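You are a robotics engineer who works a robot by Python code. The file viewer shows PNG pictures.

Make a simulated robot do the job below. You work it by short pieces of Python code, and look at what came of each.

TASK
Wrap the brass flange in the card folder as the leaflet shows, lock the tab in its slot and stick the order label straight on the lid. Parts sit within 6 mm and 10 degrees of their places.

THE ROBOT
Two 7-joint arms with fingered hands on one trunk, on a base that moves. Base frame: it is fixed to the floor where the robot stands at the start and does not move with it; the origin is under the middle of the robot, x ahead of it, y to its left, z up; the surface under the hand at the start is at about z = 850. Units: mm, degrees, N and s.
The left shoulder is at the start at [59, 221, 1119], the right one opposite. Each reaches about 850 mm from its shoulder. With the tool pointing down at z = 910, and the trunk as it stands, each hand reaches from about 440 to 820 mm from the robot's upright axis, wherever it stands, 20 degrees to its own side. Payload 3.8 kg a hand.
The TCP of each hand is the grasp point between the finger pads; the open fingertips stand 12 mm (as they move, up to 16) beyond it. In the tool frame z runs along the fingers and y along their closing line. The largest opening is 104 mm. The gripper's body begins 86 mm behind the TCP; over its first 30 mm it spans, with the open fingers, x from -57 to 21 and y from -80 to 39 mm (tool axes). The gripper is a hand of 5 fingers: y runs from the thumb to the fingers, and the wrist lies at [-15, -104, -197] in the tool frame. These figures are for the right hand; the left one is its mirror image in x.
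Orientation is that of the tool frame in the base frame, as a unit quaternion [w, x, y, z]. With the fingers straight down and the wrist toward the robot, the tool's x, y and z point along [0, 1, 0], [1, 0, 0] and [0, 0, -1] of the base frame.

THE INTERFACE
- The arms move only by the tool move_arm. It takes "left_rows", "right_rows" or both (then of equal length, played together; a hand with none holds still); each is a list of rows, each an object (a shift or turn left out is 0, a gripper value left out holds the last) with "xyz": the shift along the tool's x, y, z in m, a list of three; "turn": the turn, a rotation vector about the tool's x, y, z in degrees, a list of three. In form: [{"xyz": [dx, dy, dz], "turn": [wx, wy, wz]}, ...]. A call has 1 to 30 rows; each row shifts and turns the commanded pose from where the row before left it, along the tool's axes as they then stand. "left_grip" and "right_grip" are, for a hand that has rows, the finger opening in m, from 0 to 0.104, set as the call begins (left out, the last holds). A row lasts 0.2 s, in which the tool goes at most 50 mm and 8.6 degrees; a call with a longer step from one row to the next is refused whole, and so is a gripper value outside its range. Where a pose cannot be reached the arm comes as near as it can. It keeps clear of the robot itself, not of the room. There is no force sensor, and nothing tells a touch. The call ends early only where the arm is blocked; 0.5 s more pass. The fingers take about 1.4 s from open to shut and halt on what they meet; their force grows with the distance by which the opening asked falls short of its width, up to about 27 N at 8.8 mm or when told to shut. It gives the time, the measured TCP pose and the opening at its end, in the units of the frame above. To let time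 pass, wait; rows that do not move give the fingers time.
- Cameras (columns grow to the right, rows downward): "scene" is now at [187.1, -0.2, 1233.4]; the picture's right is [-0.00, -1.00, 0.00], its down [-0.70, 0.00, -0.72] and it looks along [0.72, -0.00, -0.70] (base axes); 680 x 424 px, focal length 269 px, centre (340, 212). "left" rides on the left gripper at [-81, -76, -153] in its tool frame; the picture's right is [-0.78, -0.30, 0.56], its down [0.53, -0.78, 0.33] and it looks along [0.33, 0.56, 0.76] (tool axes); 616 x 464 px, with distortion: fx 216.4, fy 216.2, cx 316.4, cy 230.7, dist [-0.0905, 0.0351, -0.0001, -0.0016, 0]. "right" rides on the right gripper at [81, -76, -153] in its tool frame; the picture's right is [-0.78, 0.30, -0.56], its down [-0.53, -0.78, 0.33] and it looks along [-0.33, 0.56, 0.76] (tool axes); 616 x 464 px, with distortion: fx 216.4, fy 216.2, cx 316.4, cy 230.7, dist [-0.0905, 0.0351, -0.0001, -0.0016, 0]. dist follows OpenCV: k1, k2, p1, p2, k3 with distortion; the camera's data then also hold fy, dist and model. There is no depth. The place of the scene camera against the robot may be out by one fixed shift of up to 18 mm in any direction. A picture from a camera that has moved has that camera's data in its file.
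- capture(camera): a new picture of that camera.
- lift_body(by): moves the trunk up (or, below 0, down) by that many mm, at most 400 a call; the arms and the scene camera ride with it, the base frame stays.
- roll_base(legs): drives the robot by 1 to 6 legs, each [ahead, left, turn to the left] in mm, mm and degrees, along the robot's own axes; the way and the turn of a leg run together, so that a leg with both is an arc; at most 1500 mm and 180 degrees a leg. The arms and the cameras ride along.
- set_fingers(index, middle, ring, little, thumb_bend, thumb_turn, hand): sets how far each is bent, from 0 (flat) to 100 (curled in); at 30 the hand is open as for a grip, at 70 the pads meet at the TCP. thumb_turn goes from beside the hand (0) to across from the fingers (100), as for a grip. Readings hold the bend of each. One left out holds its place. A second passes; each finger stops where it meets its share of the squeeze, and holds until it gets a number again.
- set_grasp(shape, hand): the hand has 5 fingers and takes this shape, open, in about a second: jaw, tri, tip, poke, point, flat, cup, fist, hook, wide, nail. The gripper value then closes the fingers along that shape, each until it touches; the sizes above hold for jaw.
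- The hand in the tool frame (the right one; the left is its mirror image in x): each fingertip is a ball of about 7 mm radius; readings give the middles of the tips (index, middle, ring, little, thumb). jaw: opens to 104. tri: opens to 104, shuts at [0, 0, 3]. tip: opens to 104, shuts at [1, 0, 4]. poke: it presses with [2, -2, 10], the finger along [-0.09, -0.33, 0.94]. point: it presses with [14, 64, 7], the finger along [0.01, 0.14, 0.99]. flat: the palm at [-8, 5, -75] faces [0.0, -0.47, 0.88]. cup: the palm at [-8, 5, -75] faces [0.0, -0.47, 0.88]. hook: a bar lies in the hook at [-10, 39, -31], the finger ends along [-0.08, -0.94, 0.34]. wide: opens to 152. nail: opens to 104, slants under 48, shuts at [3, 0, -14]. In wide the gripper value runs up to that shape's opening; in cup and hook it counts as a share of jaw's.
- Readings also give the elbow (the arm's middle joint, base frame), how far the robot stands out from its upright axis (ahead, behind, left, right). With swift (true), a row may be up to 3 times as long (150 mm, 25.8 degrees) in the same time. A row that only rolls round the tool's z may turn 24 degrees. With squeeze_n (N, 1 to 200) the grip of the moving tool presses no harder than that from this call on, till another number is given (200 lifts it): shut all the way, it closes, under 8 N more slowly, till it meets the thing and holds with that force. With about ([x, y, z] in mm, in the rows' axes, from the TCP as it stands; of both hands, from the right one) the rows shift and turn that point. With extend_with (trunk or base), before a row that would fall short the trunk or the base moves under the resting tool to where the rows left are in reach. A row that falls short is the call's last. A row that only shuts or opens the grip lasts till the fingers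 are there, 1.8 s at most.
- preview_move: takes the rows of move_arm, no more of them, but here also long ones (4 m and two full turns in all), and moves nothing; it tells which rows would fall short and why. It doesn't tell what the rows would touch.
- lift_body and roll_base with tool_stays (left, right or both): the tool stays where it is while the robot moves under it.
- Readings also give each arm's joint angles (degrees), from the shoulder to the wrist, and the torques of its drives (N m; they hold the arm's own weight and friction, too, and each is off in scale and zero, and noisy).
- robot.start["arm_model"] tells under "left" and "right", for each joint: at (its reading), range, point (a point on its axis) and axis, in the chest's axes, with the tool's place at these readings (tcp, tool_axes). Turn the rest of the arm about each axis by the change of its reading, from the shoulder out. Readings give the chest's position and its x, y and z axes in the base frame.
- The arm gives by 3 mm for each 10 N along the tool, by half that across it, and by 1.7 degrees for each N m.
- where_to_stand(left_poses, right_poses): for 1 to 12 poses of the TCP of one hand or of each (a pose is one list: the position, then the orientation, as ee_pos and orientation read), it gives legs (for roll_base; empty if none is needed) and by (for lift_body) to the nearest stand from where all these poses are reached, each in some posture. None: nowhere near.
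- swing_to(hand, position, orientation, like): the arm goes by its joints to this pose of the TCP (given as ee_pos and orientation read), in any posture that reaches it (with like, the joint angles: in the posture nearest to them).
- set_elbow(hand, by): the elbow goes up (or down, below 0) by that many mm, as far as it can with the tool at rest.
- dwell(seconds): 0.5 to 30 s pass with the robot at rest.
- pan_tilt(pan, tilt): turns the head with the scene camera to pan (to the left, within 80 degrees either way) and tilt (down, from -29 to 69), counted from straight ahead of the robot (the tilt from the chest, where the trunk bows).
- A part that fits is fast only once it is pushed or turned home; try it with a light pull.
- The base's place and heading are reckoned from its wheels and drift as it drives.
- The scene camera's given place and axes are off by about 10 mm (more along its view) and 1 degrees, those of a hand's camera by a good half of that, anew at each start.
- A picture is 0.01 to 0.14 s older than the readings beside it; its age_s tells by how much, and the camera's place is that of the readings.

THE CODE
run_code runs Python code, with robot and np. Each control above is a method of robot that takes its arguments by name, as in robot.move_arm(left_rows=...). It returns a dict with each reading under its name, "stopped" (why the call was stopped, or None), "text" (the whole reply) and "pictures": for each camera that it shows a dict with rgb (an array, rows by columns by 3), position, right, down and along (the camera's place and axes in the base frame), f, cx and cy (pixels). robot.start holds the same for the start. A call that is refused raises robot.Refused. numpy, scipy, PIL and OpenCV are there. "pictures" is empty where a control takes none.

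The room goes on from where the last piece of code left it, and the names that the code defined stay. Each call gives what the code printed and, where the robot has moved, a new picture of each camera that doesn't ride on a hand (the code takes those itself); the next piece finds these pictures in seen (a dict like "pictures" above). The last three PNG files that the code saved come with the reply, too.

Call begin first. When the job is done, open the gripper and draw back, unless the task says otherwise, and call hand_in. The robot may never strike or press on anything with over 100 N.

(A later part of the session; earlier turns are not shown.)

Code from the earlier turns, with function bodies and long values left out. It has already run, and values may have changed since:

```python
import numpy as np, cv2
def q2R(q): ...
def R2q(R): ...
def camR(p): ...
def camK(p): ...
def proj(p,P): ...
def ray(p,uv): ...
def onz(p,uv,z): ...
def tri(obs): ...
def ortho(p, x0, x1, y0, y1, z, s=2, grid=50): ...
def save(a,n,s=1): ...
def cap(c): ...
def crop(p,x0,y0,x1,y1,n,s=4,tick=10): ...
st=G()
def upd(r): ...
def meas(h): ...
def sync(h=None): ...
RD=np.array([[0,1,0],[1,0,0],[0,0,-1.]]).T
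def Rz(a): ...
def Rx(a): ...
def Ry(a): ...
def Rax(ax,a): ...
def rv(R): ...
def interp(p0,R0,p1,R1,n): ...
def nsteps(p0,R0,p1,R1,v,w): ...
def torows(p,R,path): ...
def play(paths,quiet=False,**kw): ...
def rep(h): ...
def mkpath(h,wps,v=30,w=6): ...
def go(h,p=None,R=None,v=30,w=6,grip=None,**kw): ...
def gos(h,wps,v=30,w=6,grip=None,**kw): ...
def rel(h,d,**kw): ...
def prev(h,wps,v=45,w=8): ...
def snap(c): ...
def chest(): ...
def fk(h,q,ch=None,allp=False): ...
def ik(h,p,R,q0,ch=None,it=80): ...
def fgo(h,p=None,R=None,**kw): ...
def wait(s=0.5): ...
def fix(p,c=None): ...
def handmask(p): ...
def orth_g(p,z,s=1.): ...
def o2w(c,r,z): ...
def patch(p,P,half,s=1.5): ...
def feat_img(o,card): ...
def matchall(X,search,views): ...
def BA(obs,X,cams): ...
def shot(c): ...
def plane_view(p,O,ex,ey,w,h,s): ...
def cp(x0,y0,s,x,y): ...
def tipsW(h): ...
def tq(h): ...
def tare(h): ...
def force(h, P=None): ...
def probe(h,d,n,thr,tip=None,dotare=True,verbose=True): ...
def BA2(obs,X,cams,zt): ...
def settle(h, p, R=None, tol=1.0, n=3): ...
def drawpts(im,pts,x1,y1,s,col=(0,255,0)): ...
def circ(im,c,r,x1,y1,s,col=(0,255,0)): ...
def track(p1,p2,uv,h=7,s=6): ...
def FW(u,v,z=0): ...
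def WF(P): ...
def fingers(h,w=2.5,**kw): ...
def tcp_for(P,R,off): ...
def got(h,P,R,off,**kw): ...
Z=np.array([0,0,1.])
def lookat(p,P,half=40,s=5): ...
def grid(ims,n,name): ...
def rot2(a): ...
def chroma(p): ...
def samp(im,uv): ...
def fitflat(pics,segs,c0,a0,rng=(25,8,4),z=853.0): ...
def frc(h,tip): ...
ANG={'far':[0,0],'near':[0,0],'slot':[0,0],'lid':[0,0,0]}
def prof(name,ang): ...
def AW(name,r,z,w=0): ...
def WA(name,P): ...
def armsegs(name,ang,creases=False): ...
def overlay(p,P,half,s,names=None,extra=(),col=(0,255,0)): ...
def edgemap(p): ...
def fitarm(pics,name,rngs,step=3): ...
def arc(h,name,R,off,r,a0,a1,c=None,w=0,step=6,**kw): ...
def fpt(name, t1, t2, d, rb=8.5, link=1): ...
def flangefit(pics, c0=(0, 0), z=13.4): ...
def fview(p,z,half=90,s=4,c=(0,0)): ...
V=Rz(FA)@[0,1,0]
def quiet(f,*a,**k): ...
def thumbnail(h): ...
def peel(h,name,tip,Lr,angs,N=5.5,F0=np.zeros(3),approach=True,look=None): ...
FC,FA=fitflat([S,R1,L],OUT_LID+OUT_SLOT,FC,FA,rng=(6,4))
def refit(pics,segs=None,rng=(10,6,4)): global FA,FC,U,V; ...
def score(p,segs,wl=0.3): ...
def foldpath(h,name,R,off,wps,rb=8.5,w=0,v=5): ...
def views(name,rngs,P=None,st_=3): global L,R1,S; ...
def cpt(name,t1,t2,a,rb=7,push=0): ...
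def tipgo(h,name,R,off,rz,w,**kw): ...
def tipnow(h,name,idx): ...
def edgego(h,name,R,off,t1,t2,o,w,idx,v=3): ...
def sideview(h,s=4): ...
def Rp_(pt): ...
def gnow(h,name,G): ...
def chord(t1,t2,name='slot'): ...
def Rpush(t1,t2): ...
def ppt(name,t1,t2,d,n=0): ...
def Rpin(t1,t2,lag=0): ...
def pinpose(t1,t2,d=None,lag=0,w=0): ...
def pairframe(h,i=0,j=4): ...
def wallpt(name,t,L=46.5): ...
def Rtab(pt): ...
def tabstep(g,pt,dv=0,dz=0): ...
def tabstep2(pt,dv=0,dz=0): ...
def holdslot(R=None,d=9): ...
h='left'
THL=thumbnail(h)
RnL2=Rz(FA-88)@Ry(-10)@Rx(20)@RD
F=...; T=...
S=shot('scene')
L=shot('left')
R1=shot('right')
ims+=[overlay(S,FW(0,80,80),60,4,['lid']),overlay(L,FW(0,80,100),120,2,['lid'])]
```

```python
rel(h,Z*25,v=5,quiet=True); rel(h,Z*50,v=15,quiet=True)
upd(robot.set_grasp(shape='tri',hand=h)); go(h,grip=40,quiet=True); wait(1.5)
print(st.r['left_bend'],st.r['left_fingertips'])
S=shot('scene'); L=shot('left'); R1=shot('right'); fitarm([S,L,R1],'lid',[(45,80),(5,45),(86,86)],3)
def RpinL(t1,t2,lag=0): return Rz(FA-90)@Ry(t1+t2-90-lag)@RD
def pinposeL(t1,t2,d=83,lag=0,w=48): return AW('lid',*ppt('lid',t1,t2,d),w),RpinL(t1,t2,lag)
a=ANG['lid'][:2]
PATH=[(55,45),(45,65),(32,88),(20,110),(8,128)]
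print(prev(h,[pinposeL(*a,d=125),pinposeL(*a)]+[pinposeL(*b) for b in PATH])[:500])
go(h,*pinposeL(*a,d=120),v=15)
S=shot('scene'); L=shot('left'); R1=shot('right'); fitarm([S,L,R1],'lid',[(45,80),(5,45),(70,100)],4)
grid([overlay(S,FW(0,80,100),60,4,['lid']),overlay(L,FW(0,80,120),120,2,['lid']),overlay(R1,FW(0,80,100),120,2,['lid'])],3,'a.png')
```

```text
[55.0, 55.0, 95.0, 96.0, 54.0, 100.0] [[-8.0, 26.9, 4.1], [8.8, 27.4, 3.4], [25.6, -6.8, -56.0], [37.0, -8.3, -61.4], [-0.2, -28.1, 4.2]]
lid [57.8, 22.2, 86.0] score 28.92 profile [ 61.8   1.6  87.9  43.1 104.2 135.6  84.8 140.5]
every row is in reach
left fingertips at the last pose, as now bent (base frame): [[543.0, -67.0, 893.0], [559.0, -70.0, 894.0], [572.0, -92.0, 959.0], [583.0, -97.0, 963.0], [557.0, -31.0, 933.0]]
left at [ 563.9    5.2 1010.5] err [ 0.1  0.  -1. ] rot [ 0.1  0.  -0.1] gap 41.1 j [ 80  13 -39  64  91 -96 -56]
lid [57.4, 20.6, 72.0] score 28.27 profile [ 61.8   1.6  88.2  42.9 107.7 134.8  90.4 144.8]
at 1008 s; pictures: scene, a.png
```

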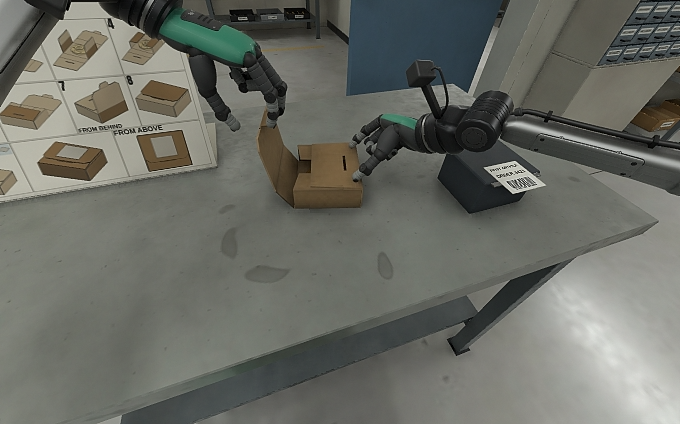

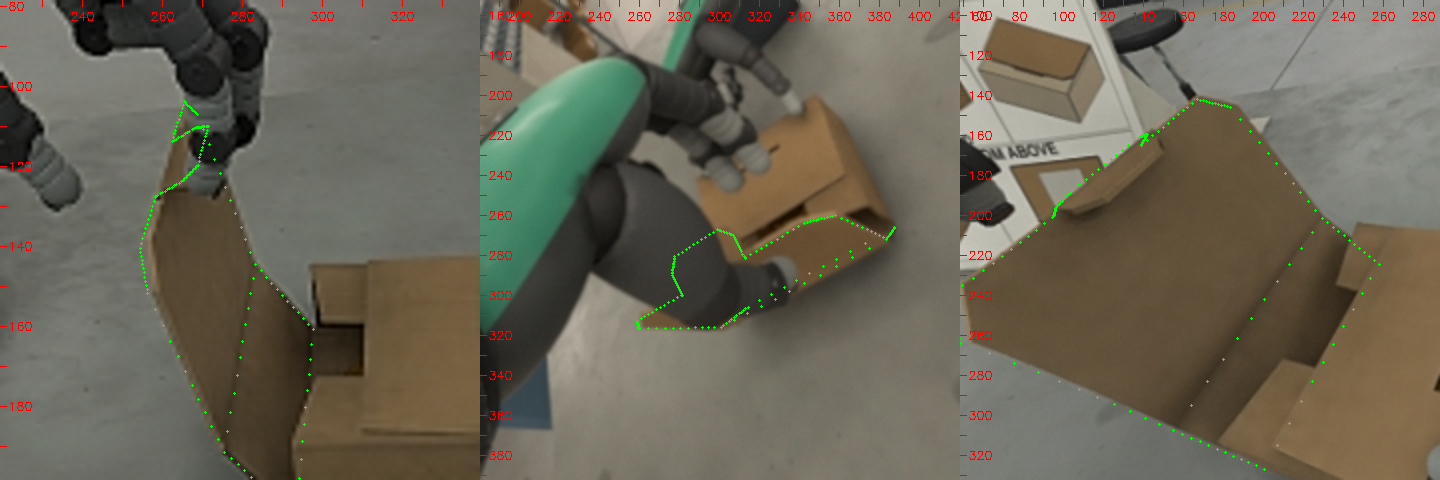

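```python
a=(57.6,22)
go(h,*pinposeL(*a),v=6,quiet=True); tare(h)
go(h,grip=0,squeeze_n=18,quiet=True); wait(.5)
print(st.r['left_finger_gap'],st.r['left_fingertips'],force(h))
for b in [(57,33),(55,45),(51,56),(46,67)]:
    go(h,*pinposeL(*b),v=5,w=2.5,quiet=True); F=force(h); print(b,st.r['left_finger_gap'],F,meas(h)[0]-st.cmd[h][0])
    if np.linalg.norm(F)>13: break
S=shot('scene'); L=shot('left'); R1=shot('right'); fitarm([S,L,R1],'lid',[(35,70),(35,80),(86,86)],3)
grid([overlay(S,FW(0,60,80),60,4,['lid']),overlay(L,FW(0,60,100),120,2,['lid']),overlay(R1,FW(0,60,90),120,2,['lid'])],3,'a.png')
```

```text
0.1 [[-8.6, 3.7, 4.3], [10.3, 4.2, 3.3], [25.1, -6.1, -63.6], [36.0, -6.4, -68.5], [-0.5, -7.6, 2.6]] [-0.9 -0.3 -0.2]
(57, 33) 0.1 [-3.4  0.1  2. ] [-1.3 -0.9 -1.1]
(55, 45) 0.1 [-3.9 -0.6  3. ] [-1.4 -1.4  0.7]
(51, 56) 0.1 [-3.8 -1.4  5.5] [-0.7 -1.9  2. ]
(46, 67) 0.1 [-4.7 -1.9  7.3] [0.2 0.3 2.6]
lid [54.8, 54.6, 86.0] score 27.36 profile [ 61.8   1.6  90.   41.6  58.8 130.3  39.5 125. ]
at 1019 s; pictures: scene, a.png
```

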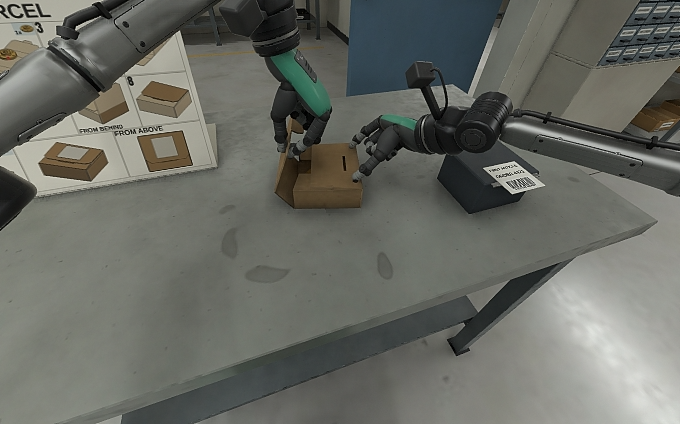

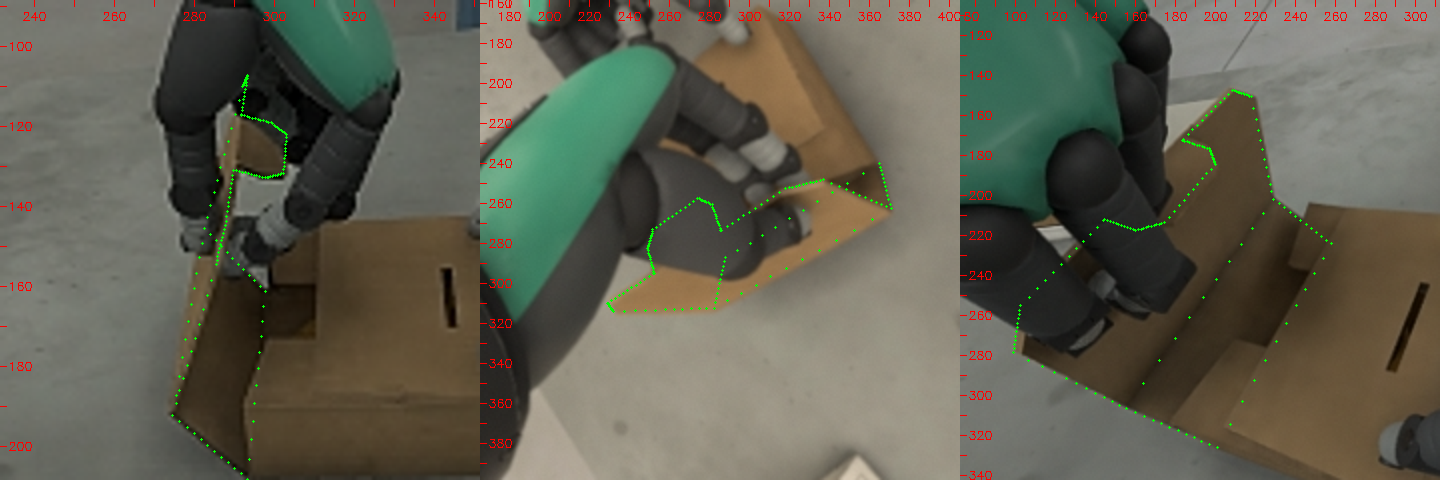

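```python
for b,lg in [((40,78),1),((33,90),2),((26,101),3)]:
    go(h,*pinposeL(*b,lag=lg),v=5,w=2.5,quiet=True); F=force(h); print(b,st.r['left_finger_gap'],F,meas(h)[0]-st.cmd[h][0])
    if np.linalg.norm(F)>14: break
S=shot('scene'); L=shot('left'); R1=shot('right'); fitarm([S,L,R1],'lid',[(15,50),(75,110),(86,86)],3)
grid([overlay(S,FW(0,60,70),60,4,['lid']),overlay(L,FW(0,60,70),120,2,['lid']),overlay(R1,FW(0,60,70),120,2,['lid'])],3,'a.png')
```

```text
(40, 78) 0.1 [-5.3 -1.9  7.6] [-0.1 -0.7  0.9]
(33, 90) 0.1 [-5.3 -2.5  7.5] [-1.4  0.6  3.1]
(26, 101) 0.1 [-5.1 -3.2  4.8] [-0.9 -1.7  1.2]
lid [35.4, 91.8, 86.0] score 25.87 profile [ 61.8   1.6 101.7  30.   44.9 104.9  28.2  93.9]
at 1021 s; pictures: scene, a.png
```

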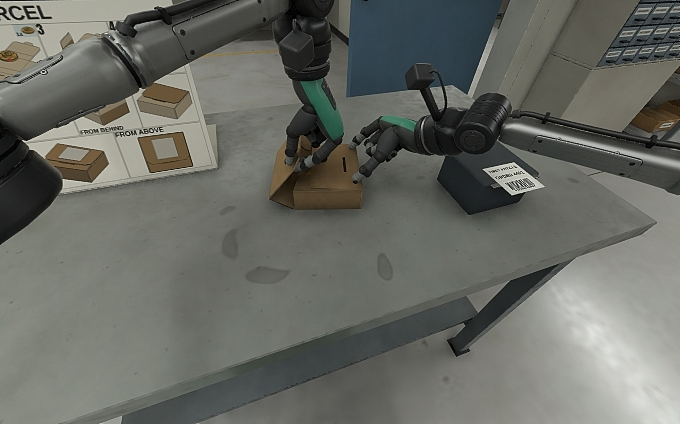

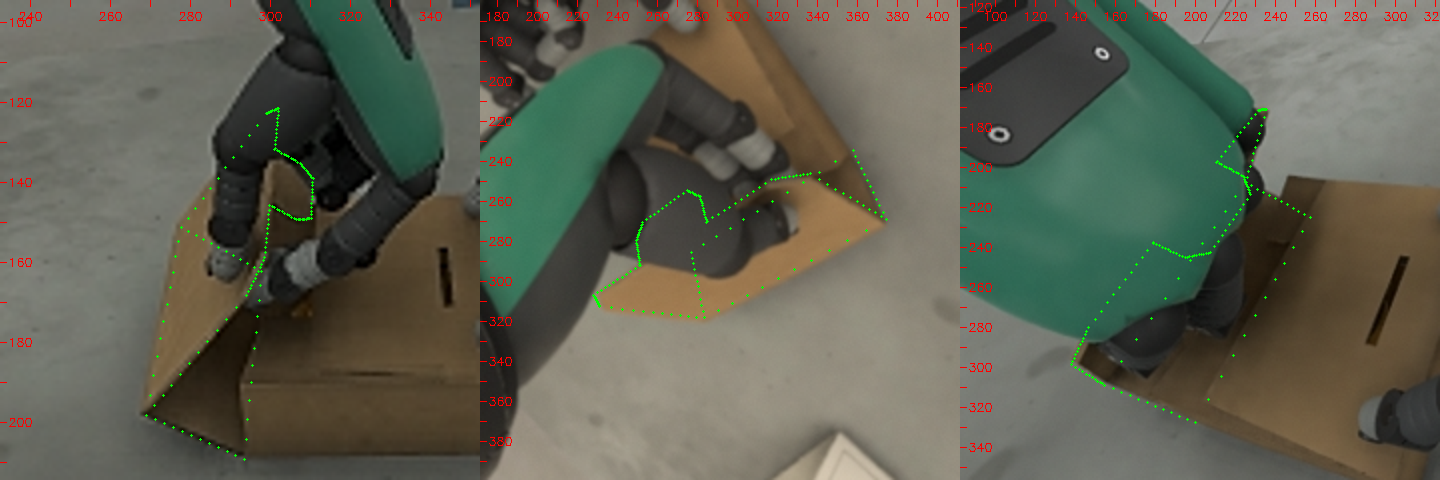

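```python
for b,lg in [((24,103),4),((14,115),5),((5,127),6)]:
    go(h,*pinposeL(*b,d=75,lag=lg),v=4,w=2.5,quiet=True); F=force(h); print(b,st.r['left_finger_gap'],F,meas(h)[0]-st.cmd[h][0])
    if np.linalg.norm(F)>14: break
S=shot('scene'); L=shot('left'); R1=shot('right'); fitarm([S,L,R1],'lid',[(0,30),(105,135),(86,86)],3)
grid([overlay(S,FW(0,60,50),50,5,['lid']),overlay(L,FW(0,60,50),125,2,['lid']),overlay(R1,FW(0,60,50),125,2,['lid'])],3,'a.png')
```

```text
(24, 103) 0.1 [-4.9 -3.   4.8] [-0.2 -0.2  2.1]
(14, 115) 0.1 [-3.1 -3.7  5. ] [-0.8  0.3  0.4]
(5, 127) 0.1 [-6.5 -3.6  6.4] [-0.9 -0.6  1.6]
lid [3.2, 127.0, 86.0] score 22.8 profile [ 61.8   1.6 110.7   4.3  50.1  76.1  33.9  64.3]
at 1025 s; pictures: scene, a.png
```

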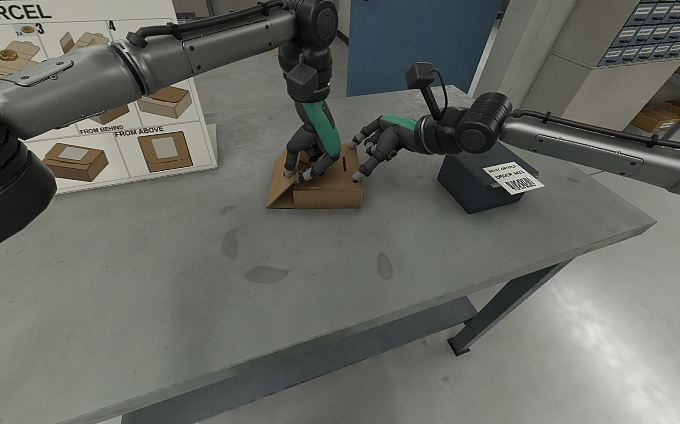

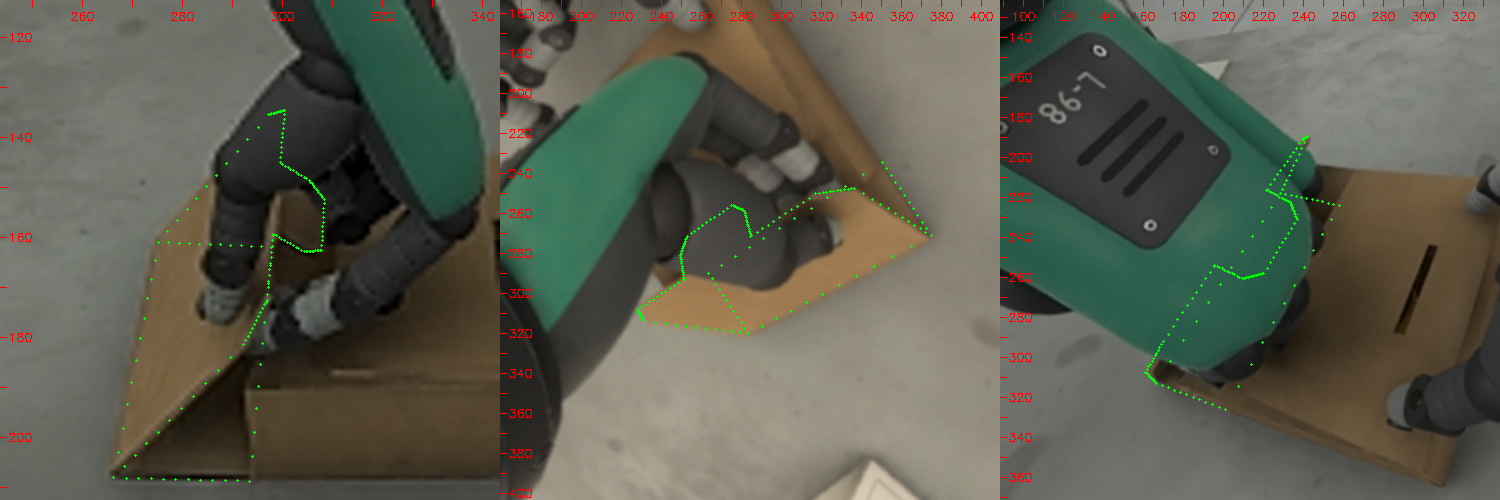

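```python
wait(3)
for b,lg in [((16,114),5),((30,103),5),((42,96),7)]:
    go(h,*pinposeL(*b,d=75,lag=lg),v=4,w=2.5,quiet=True); F=force(h); print(b,st.r['left_finger_gap'],F,meas(h)[0]-st.cmd[h][0])
go(h,grip=10,quiet=True); wait(.5); go(h,grip=30,quiet=True); wait(.5); go(h,grip=50,quiet=True); wait(.5)
rel(h,V*10+Z*10,quiet=True,v=2.5)
print([WA('lid',t) for t in tipsW(h)])
S=shot('scene'); L=shot('left'); R1=shot('right'); fitarm([S,L,R1],'lid',[(5,45),(80,115),(86,86)],3)
grid([overlay(S,FW(0,60,70),50,5,['lid']),overlay(L,FW(0,60,70),125,2,['lid']),overlay(R1,FW(0,60,70),125,2,['lid'])],3,'a.png')
```

```text
(16, 114) 0.1 [-6.6 -2.5  1.2] [-0.2  0.6 -1.2]
(30, 103) 0.1 [-5.4 -2.6  0.6] [-0.2  0.3 -1.8]
(42, 96) 0.1 [-4.6 -2.9  0.7] [ 0.   1.1 -1.9]
[array([30.4, 70. , 55.5]), array([31.3, 69.2, 37.8]), array([ 21.6, 139.8,  22. ]), array([ 17.6, 146.4,  10.7]), array([ 80. , 112.8,  45.5])]
lid [37.0, 102.4, 86.0] score 20.93 profile [ 61.8   1.6 100.9  31.1  29.6  92.3  15.5  78. ]
at 1038 s; pictures: scene, a.png
```

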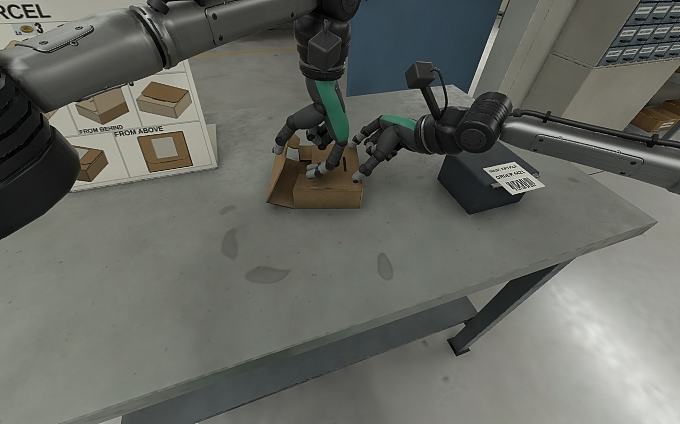

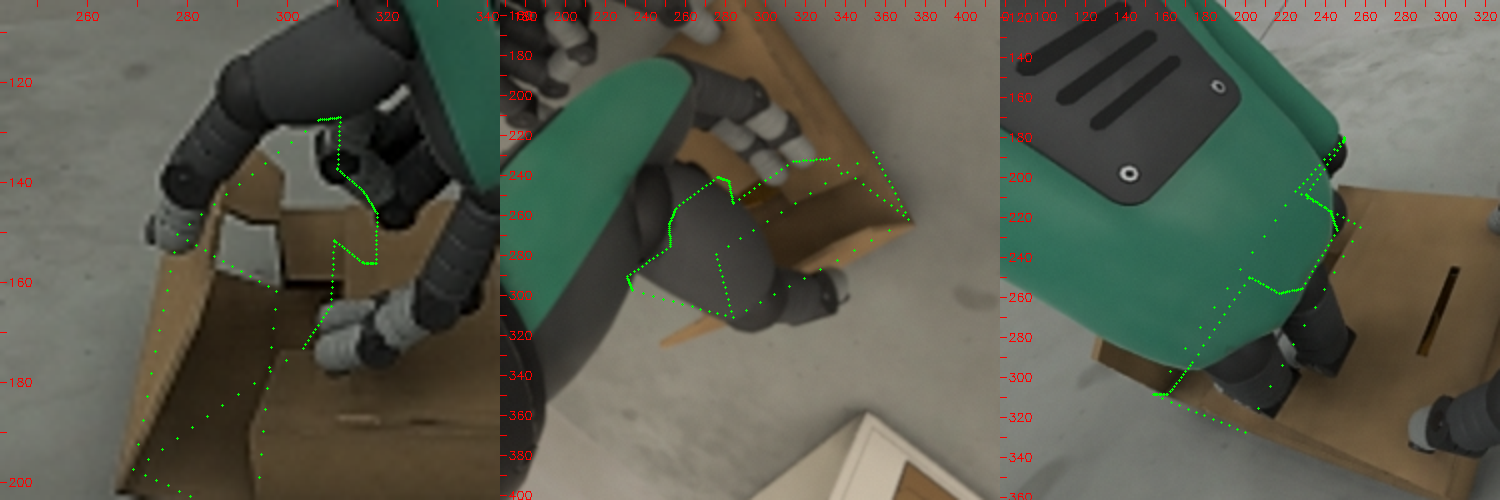

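```python
rel(h,V*4+Z*20,quiet=True,v=4); rel(h,Z*50,quiet=True,v=10)
go(h,FW(-20,150,170),Rz(FA-90)@Ry(-5)@RD,v=15,w=6)
S=shot('scene'); L=shot('left'); R1=shot('right'); fitarm([S,L,R1],'lid',[(5,45),(70,110),(86,86)],3)
a=ANG['lid']; fitarm([S,L,R1],'lid',[(a[0],a[0]),(a[1],a[1]),(70,115)],2)
grid([overlay(S,FW(0,70,70),42,6,['lid']),overlay(L,FW(0,70,70),84,3,['lid']),overlay(R1,FW(0,60,70),126,2,['lid'])],3,'a.png')
```

```text
left at [ 599.5   41.5 1017.7] err [ 0.8  0.7 -2.6] rot [ 0.  -0.2 -0.1] gap 49.8 j [ 97  18 -66  50 112 -90 -66]
lid [17.6, 98.2, 86.0] score 26.6 profile [ 61.8   1.6 108.5  16.4  67.6 101.   49.   93.6]
lid [17.6, 98.2, 82.4] score 26.65 profile [ 61.8   1.6 108.5  16.4  67.6 101.   48.6  94.8]
at 1043 s; pictures: scene, a.png
```

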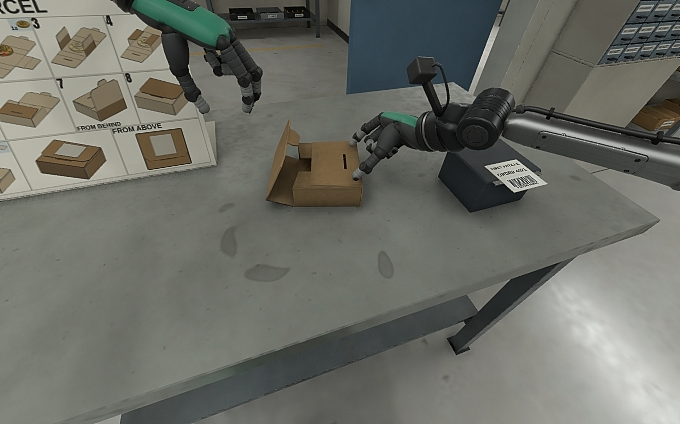

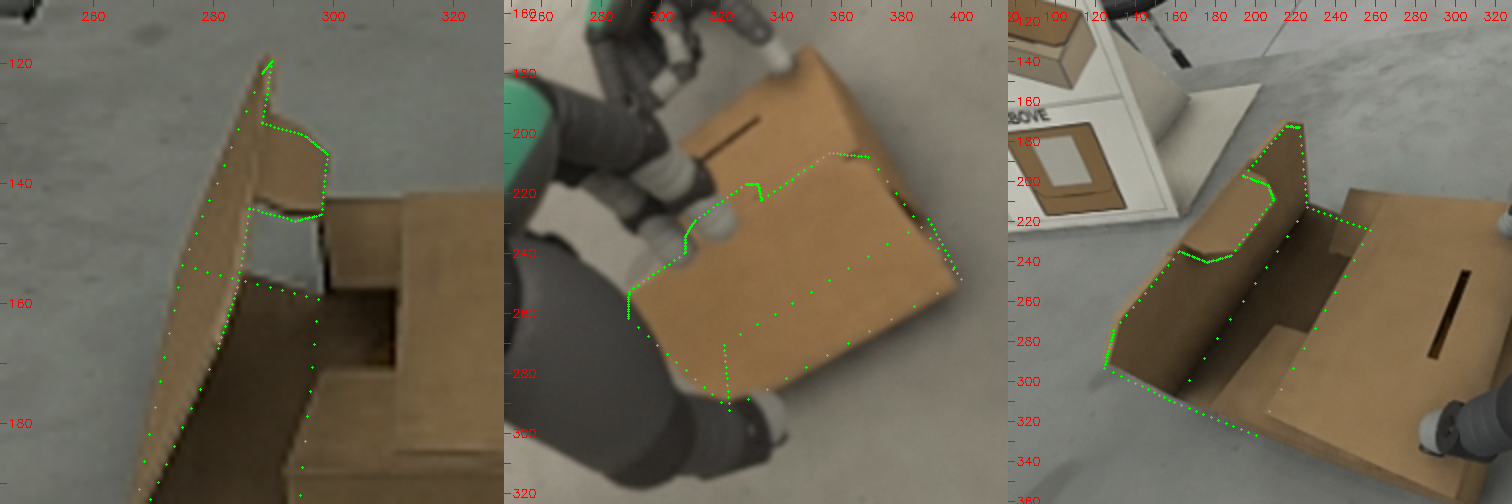

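```python
upd(robot.set_grasp(shape='tip',hand=h)); go(h,grip=86,quiet=True); wait(1.5)
TPL,OPL=pairframe(h); RhL=Rz(FA)@Rx(-25)@RD@TPL
wp=[(tcp_for(AW('lid',r,z),RhL,OPL),RhL) for r,z in [(140,150),(135,12),(113,12),(70,40)]]
print(prev(h,wp)[:300])
go(h,*wp[0],v=20,w=7); tipgo(h,'lid',RhL,OPL,(138,40),0,v=15); tipgo(h,'lid',RhL,OPL,(128,16),0,v=8); tare(h)
tipgo(h,'lid',RhL,OPL,(124,11.5),0,v=4)
print([WA('lid',t) for t in tipsW(h)],force(h))
for rz in [(116,11.5),(112,13),(109,16)]:
    tipgo(h,'lid',RhL,OPL,rz,0,v=3); print(rz,tipnow(h,'lid',[0,4]),force(h))
for t in [40,50,58,64]:
    tipgo(h,'lid',RhL,OPL,wallpt('lid',t,49)+[0,1.5],0,v=4); F=force(h); print(t,wallpt('lid',t,49),tipnow(h,'lid',[0,4]),F)
    if F@V>8: break
S=shot('scene'); L=shot('left'); R1=shot('right'); fitarm([S,L,R1],'lid',[(45,75),(85,110),(83,83)],3)
a=ANG['lid']; fitarm([S,L,R1],'lid',[(a[0],a[0]),(a[1],a[1]),(70,100)],2); fitarm([S,R1],'slot',[(80,96),(82,100)],2)
grid([overlay(S,FW(0,0,50),42,6,['lid']),overlay(L,FW(0,20,50),126,2,['lid']),overlay(R1,FW(0,-20,55),63,4,['lid'])],3,'a.png')
```

```text
every row is in reach
left fingertips at the last pose, as now bent (base frame): [[654.0, -50.0, 890.0], [606.0, -12.0, 932.0], [606.0, 7.0, 932.0], [607.0, 19.0, 934.0], [554.0, -32.0, 890.0]]
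left at [ 617.    28.6 1003.7] err [-0.1 -0.3 -0.1] rot [-0.4 -0.4 -0. ] gap 88.4 j [ 98  38 -81  90  79 -55  52]
[array([123.1,  10.1, -50.9]), array([152.6,  52.2,   2.9]), array([170.5,  53.3,   6. ]), array([183.7,  54.8,   7.6]), array([122.9,  10.1,  50.1])] [0.1 0.1 0.1]
(116, 11.5) [114.8  11.2   0.3] [ 0.6 -0.1 -0.3]
(112, 13) [111.5  12.1   0.5] [0.2 2.  0.3]
(109, 16) [109.8  14.2   0.1] [ 0.9  1.7 -0.3]
40 [104.3  21.9] [104.4  23.    0.6] [ 1.2  0.3 -1.6]
50 [98.3 27.9] [99.5 29.2  0.6] [ 0.3  1.8 -1.3]
58 [92.8 32. ] [95.4 31.9  0.9] [ 0.7  0.8 -2.3]
64 [88.3 34.4] [89.8 35.   1.2] [ 0.1  1.4 -2.3]
lid [65.2, 93.0, 83.0] score 25.78 profile [ 61.8   1.6  82.4  46.1  -4.9  81.  -14.6  63.5]
lid [65.2, 93.0, 82.0] score 25.79 profile [ 61.8   1.6  82.4  46.1  -4.9  81.  -14.9  63.6]
slot [86.4, 100.4] score 11.97 profile [ 61.8   1.6  64.7  48.  -25.   37.3]
at 1062 s; pictures: scene, a.png
```

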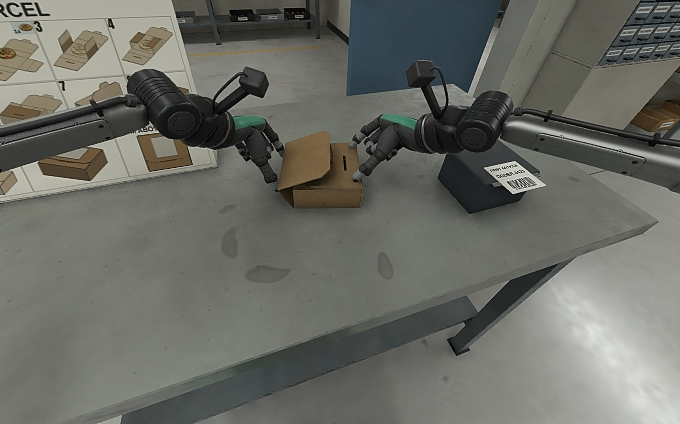

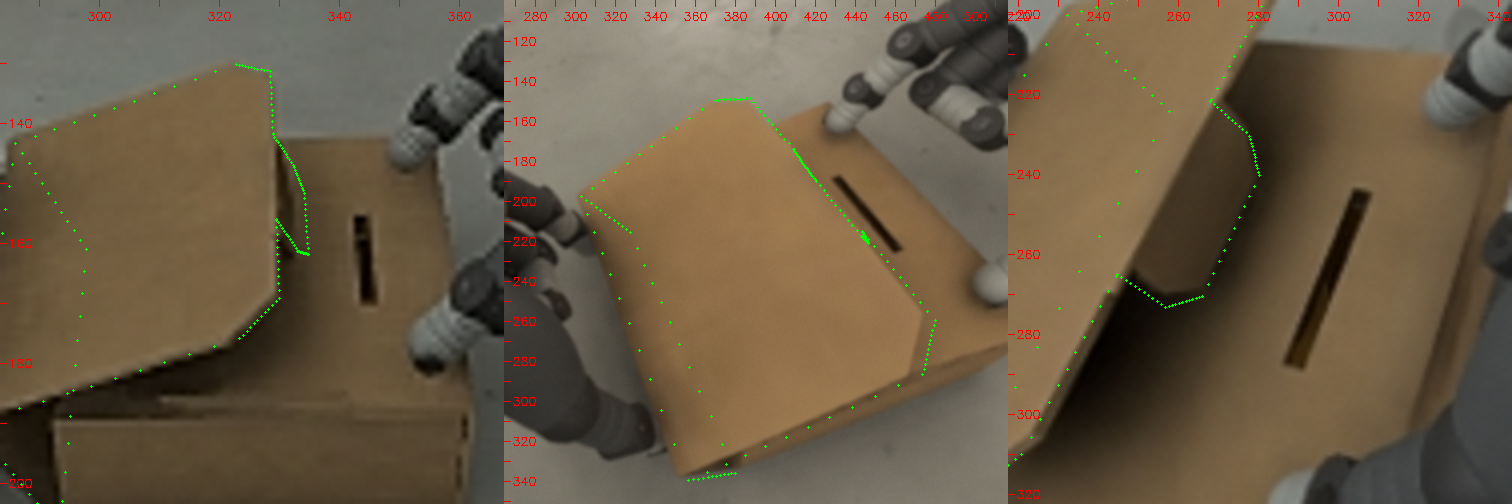

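```python
ANG['slot']=[89,90.5]
ims=[]
for t in [70,75,80,84,87,90,93,96]:
    tipgo(h,'lid',RhL,OPL,wallpt('lid',t,49)+[0,1.0],0,v=2.5); F=force(h); print(t,wallpt('lid',t,49),tipnow(h,'lid',[0,4]),F)
    ims.append(lookat(shot('right'),FW(0,-30,55),45,4))
    if F@V>7: break
grid(ims,4,'a.png')
S=shot('scene'); L=shot('left'); R1=shot('right'); fitarm([S,L,R1],'lid',[(75,95),(72,100),(83,83)],2)
grid([overlay(S,FW(0,0,50),42,6,['lid']),overlay(L,FW(0,20,50),126,2,['lid']),overlay(R1,FW(0,-20,55),63,4,['lid'])],3,'b.png')
```

```text
70 [83.6 36.8] [85.9 37.3  0. ] [-0.   2.2 -1.3]
75 [80.5 38.5] [82.8 38.8  0.2] [ 0.1  2.3 -1.2]
80 [77.2 40. ] [80.5 38.9 -0.3] [ 0.2  2.6 -1.7]
84 [74.5 41. ] [79.2 39.8 -0.4] [ 1.2  2.2 -1.9]
87 [72.4 41.6] [76.8 41.6 -0.5] [ 0.4  2.5 -2.3]
90 [70.3 42.1] [74.1 41.5  0.9] [ 1.3  2.8 -2.5]
93 [68.2 42.5] [72.1 42.   0.7] [ 0.4  3.4 -2.3]
96 [66.  42.8] [68.6 42.6  0.6] [ 1.1  2.8 -1.3]
lid [91.8, 83.6, 83.0] score 25.94 profile [ 61.8   1.6  60.3  50.6 -33.4  58.1 -37.5  38.5]
at 1068 s; pictures: scene, a.png, b.png
```

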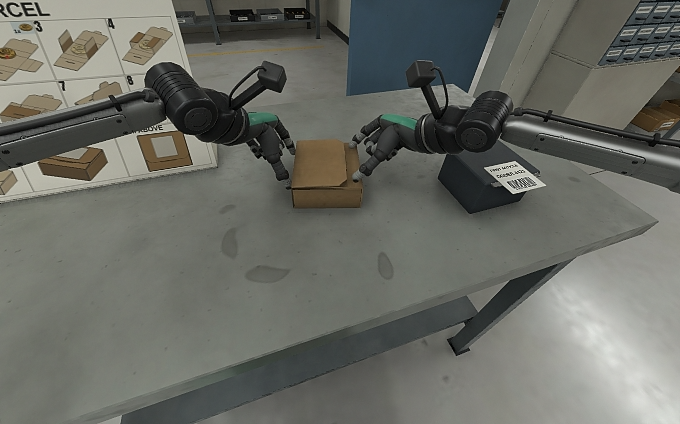

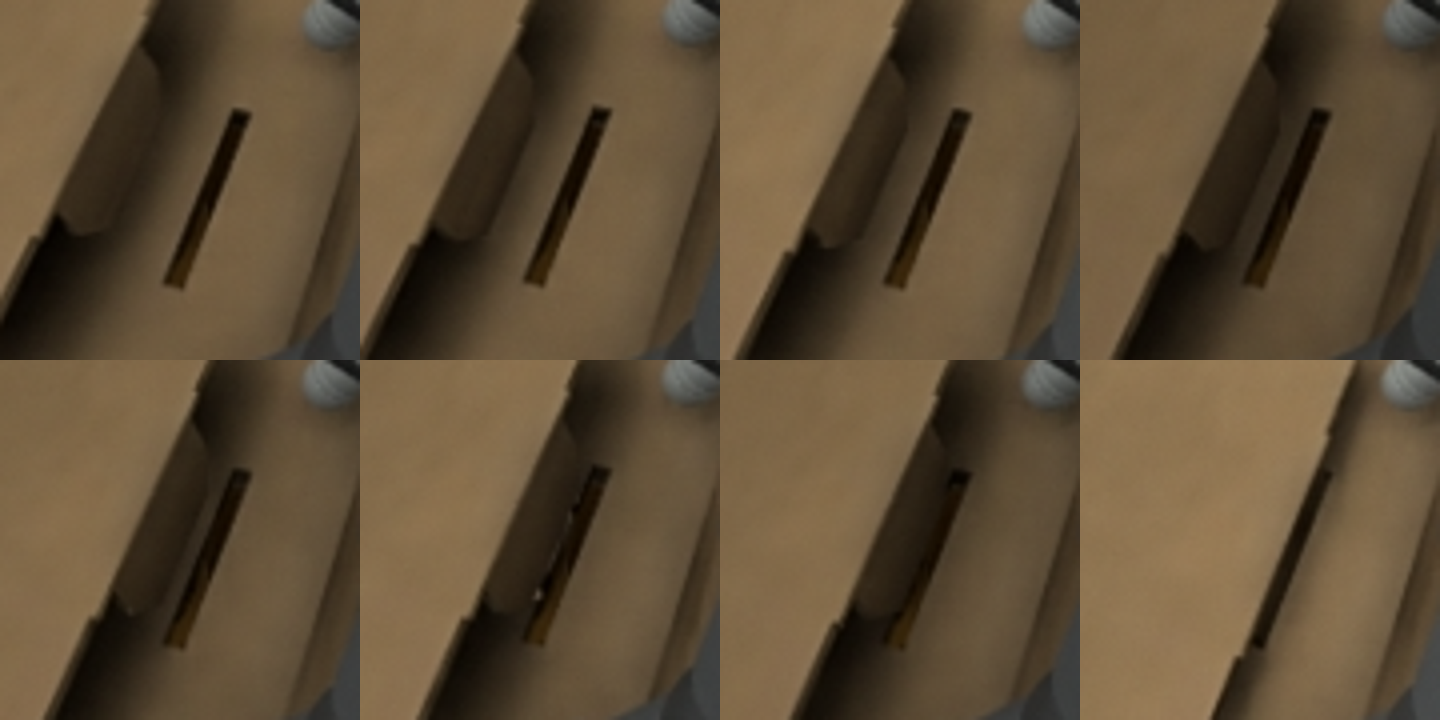

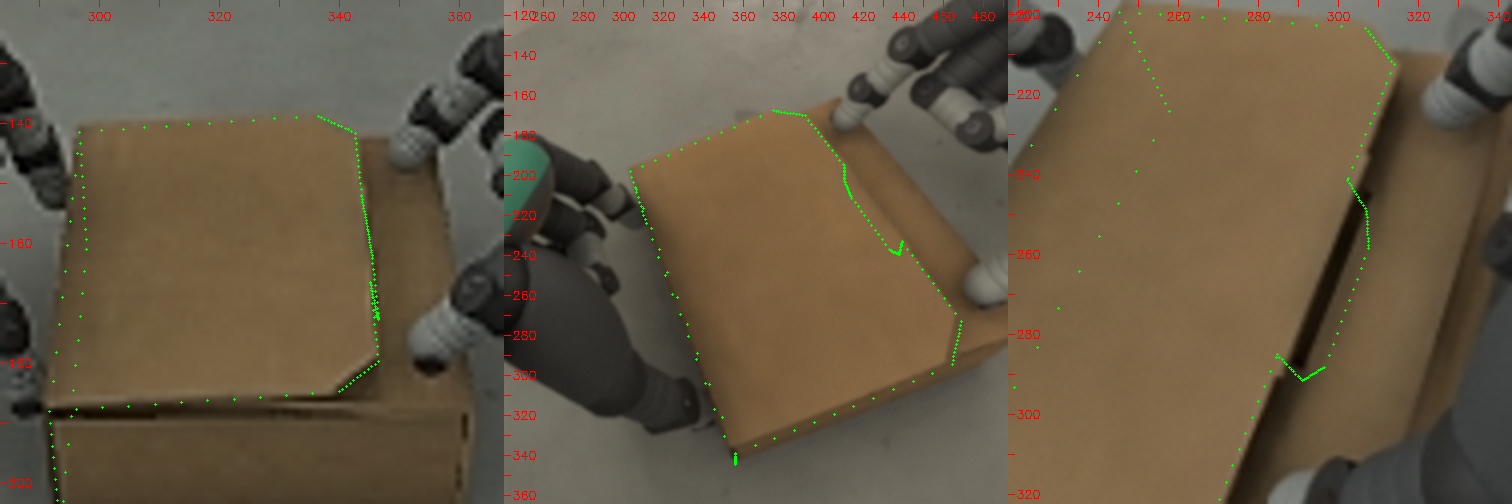

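```python
tl=np.array(st.r['left_fingertips']); THt=tl[4].copy(); IXt=tl[0].copy()
pc,Rc=st.cmd[h]; th0=pc+Rc@THt; print(WA('lid',th0),[WA('lid',t) for t in tipsW(h)[[0,4]]])
def Rsw(yaw,pt,roll): return Rz(FA+yaw)@Ry(pt)@Rx(roll)@RD@TPL
seq=[(6,0,-25),(6,-22,-22),(-20,-22,-16),(-45,-21,-10),(-62,-20,-5)]
wp=[(tcp_for(th0-Z*(0 if i<2 else 1.5),Rsw(*s),THt),Rsw(*s)) for i,s in enumerate(seq)]
print(prev(h,wp)[:300])
for (p_,R_),s in zip(wp,seq):
    print(s,'index',WF(p_+R_@IXt),'wrist',WF(p_+R_@[15,-104,-197]),'cam',WF(p_+R_@[-81,-76,-153]))
```

```text
[69.1 43.1 49. ] [array([ 67.9,  42.8, -48.6]), array([69.3, 42.4, 49.8])]
every row is in reach
left fingertips at the last pose, as now bent (base frame): [[582.0, -122.0, 925.0], [573.0, -54.0, 955.0], [587.0, -44.0, 960.0], [598.0, -38.0, 965.0], [556.0, -34.0, 891.0]]
(6, 0, -25) index [49.  77.7 43.4] wrist [-114.4  158.5  218.7] cam [-75.9  56.3 219.6]
(6, -22, -22) index [41.8 76.9 80.2] wrist [-176.6  142.6  189.5] cam [-138.4   40.4  195.5]
(-20, -22, -16) index [36.1 36.3 78.5] wrist [-140.9  174.   195.4] cam [-147.1   65.   191.3]
(-45, -21, -10) index [14.8  2.9 76.8] wrist [-101.7  188.4  203.1] cam [-149.2   91.2  188.3]
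(-62, -20, -5) index [ -7.  -13.4  75. ] wrist [-78.9 189.1 208.4] cam [-149.   108.8  184.6]
at 1068 s; pictures: scene
```

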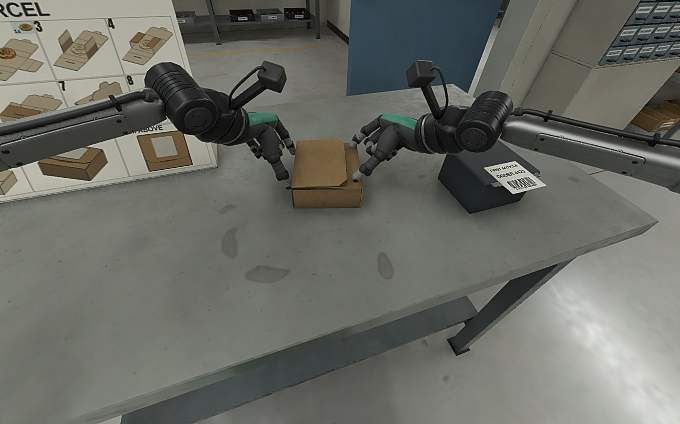

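```python
for i,s in enumerate(seq):
    R_=Rsw(*s); got(h,th0-V*1.2-Z*(0 if i<2 else 1.5),R_,THt,v=8,w=3,quiet=True)
    print(s,[WA('lid',t) for t in tipsW(h)[[0,4]]])
ims=[lookat(shot('right'),FW(0,-30,55),60,4),lookat(shot('scene'),FW(0,0,50),40,6)]
tare(h)
for pt in [-15,-12.5,-11,-9.5,-8,-6.5,-5]:
    got(h,th0-V*1.2-Z*1.5,Rsw(-62,pt,-5),THt,v=8,w=1,quiet=True); T=tipsW(h); F=force(h,T[0]); print(pt,WA('lid',T[0]),WA('lid',T[4]),F)
    if F[2]>8: break
ims+=[lookat(shot('right'),FW(0,-30,55),60,4),lookat(shot('scene'),FW(0,0,50),40,6)]
grid(ims,2,'a.png')
```

```text
(6, 0, -25) [array([ 75.5,  42.7, -51.1]), array([70.8, 40.3, 49.6])]
(6, -22, -22) [array([ 77.8,  81.5, -43.2]), array([69.4, 44.2, 51.4])]
(-20, -22, -16) [array([ 36.9,  79.6, -36. ]), array([69.7, 42.6, 51.8])]
(-45, -21, -10) [array([  0.5,  76.4, -14.4]), array([68.1, 40.1, 54.1])]
(-62, -20, -5) [array([-15. ,  75.4,   9.6]), array([70.7, 41.9, 53.4])]
-15 [-18.1  67.3   8.7] [69.8 42.2 53.7] [-1.7  0.4  1.9]
-12.5 [-18.4  61.9   7. ] [70.3 41.8 52.8] [-1.1 -0.9  0.4]
-11 [-20.3  61.9   6.9] [70.  43.  52.6] [-2.1 -0.8  2.1]
-9.5 [-20.2  61.    7.7] [69.5 43.6 52.9] [-1.4 -1.4  2.6]
-8 [-20.3  59.2   7.1] [67.9 42.1 52.5] [-1.8 -1.5  3.2]
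-6.5 [-20.   58.1   6.9] [69.1 44.5 53.5] [-2.9 -0.7  5.5]
-5 [-21.6  57.8   8.2] [67.9 45.6 54.7] [-2.8 -0.2  8.7]
at 1083 s; pictures: scene, a.png
```

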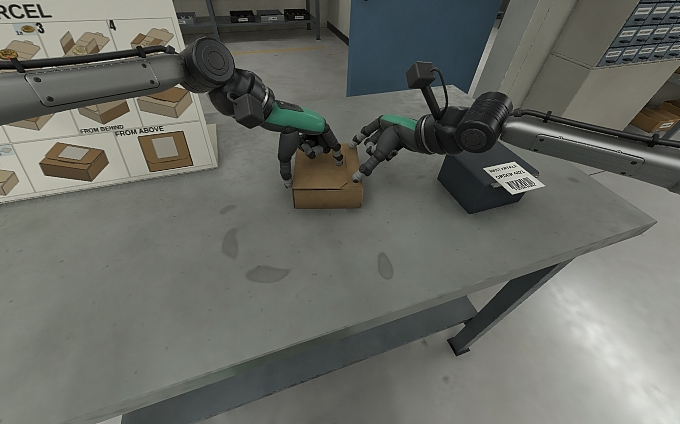

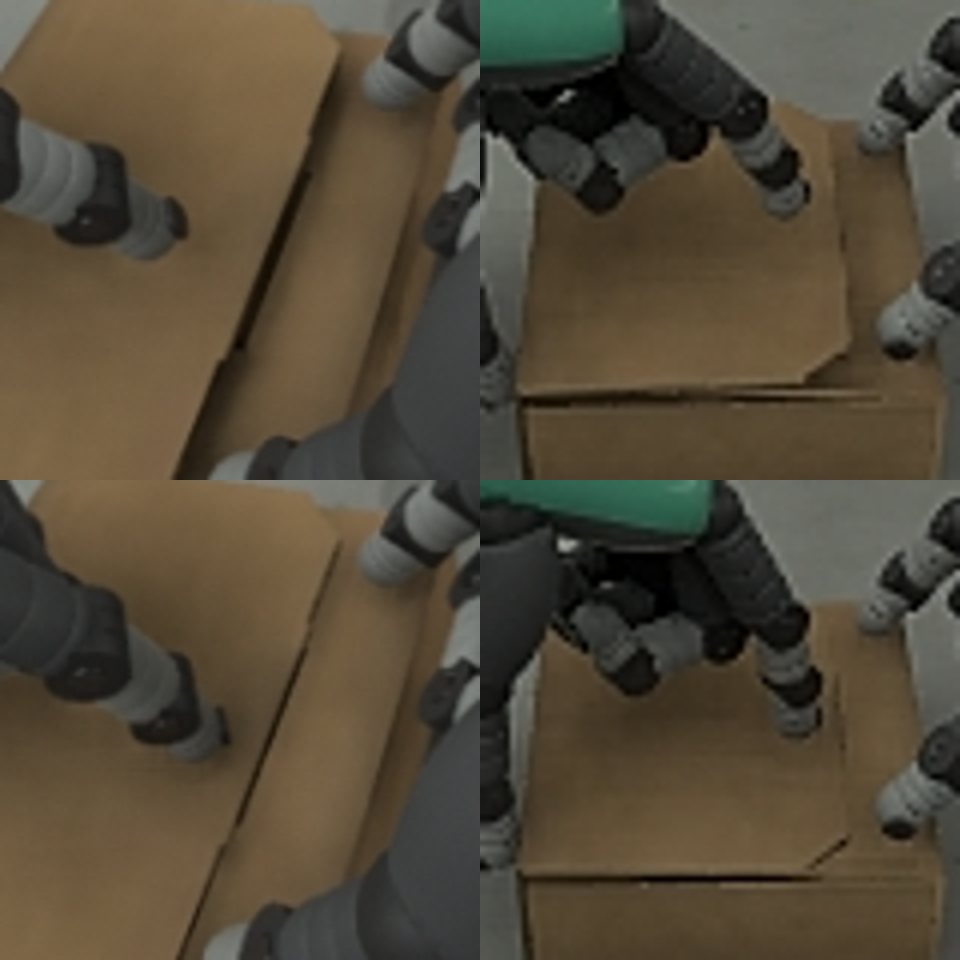

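```python
rel(h,[0,0,-2.5],quiet=True,v=2); T=tipsW(h); print(WA('lid',T[0]),force(h,T[0]))
rel(h,[0,0,-1.5],quiet=True,v=2); T=tipsW(h); print(WA('lid',T[0]),force(h,T[0]))
wait(1)
rel('right',[0,0,6],v=2,quiet=True); rel('right',-V*5+Z*10,v=3,quiet=True)
fingers(h,thumb_bend=24,thumb_turn=100,w=1)
T=tipsW(h); print(WA('lid',T[0]),WA('lid',T[4]),force(h,T[0]))
ims=[lookat(shot('right'),FW(0,-30,55),60,4),lookat(shot('scene'),FW(0,0,50),40,6)]
rel(h,[0,0,14],quiet=True,v=1.5); rel(h,[0,0,30],quiet=True,v=8)
wait(3)
ims+=[lookat(shot('right'),FW(0,-30,55),60,4),lookat(shot('scene'),FW(0,0,50),40,6)]
grid(ims,2,'a.png'); save(shot('left')['rgb'],'b.png',1.5)
```

```text
[-21.7  57.7   7.9] [-2.9  0.8 10.8]
[-21.7  57.6   8.2] [-2.7  2.5 13.9]
left [35.0, 93.0, 95.0, 96.0, 28.0, 97.0] [[-1.5, 51.0, 3.6], [9.4, -4.8, -47.7], [25.5, -7.7, -54.9], [36.6, -7.5, -61.5], [-1.2, -63.9, -0.5]]
[-21.6  56.8   4.3] [80.  46.6 57.1] [-3.4 -0.9 13.6]
at 1098 s; pictures: scene, a.png, b.png
```

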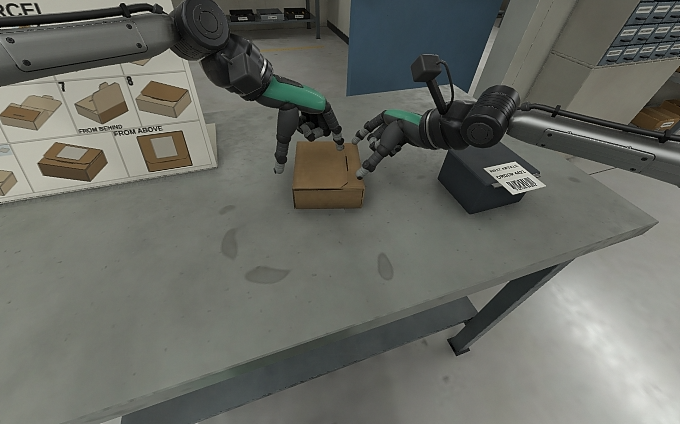

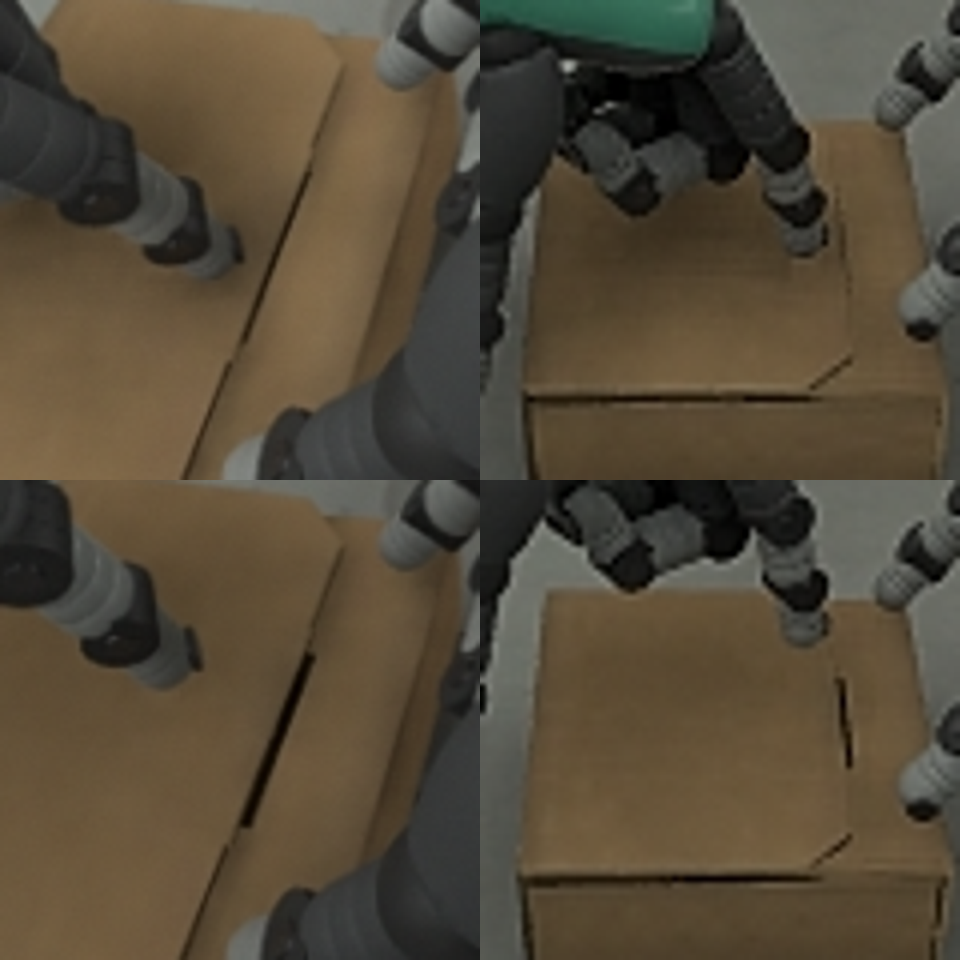

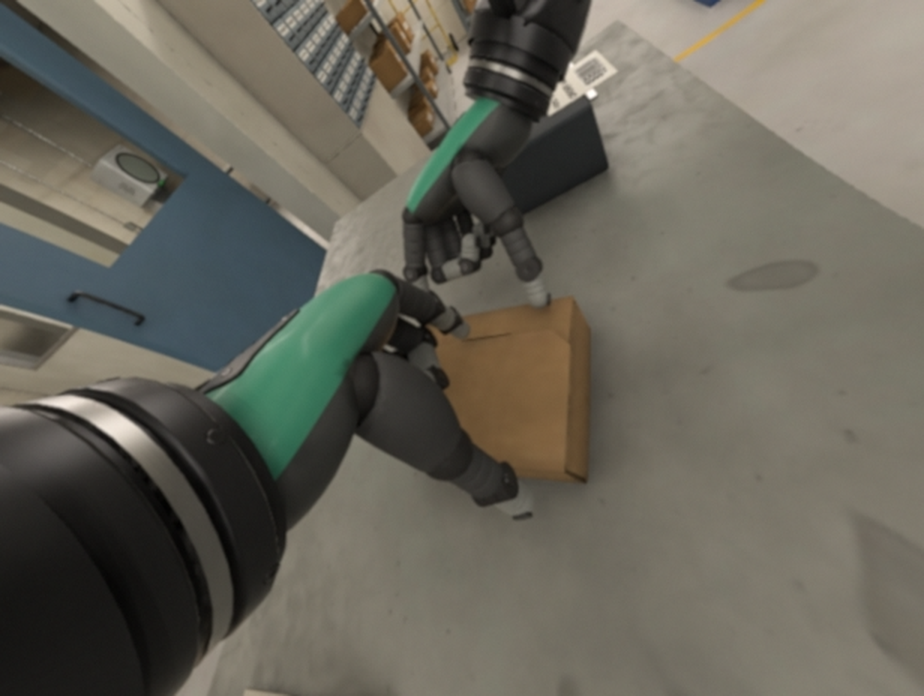

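```python
rel('right',-V*40+Z*70,v=15,quiet=True)
go('left',[560,170,985],Rz(5)@Ry(-25)@RD,v=20,w=7)
Rl=Rz(5)@Ry(-35)@RD
print(prev('right',[([500,-300,1030],Rz(0)@Ry(-10)@RD),([400,-410,1000],Rl)])[:300])
gos('right',[([500,-300,1030],Rz(0)@Ry(-10)@RD),([400,-410,1000],Rl)],v=20,w=7)
R1=shot('right'); L=shot('left'); S=shot('scene')
save(R1['rgb'],'a.png',2); save(L['rgb'],'b.png',2)
```

```text
left at [559.9 169.2 985.5] err [-0.1 -0.8  0.5] rot [-0.2 -0.1  0. ] gap 100.1 j [ 120   58 -113  127   31  -69   92]
every row is in reach
right fingertips at the last pose, as now bent (base frame): [[443.0, -407.0, 1026.0], [371.0, -422.0, 1036.0], [366.0, -439.0, 1041.0], [362.0, -450.0, 1046.0], [361.0, -414.0, 967.0]]
right at [ 399.7 -411.7 1000.7] err [-0.3 -1.7  0.7] rot [-0.1  0.1  0.2] gap 85.6 j [ 81 134 -84 141  63  -4  30]
at 1107 s; pictures: scene, a.png, b.png
```

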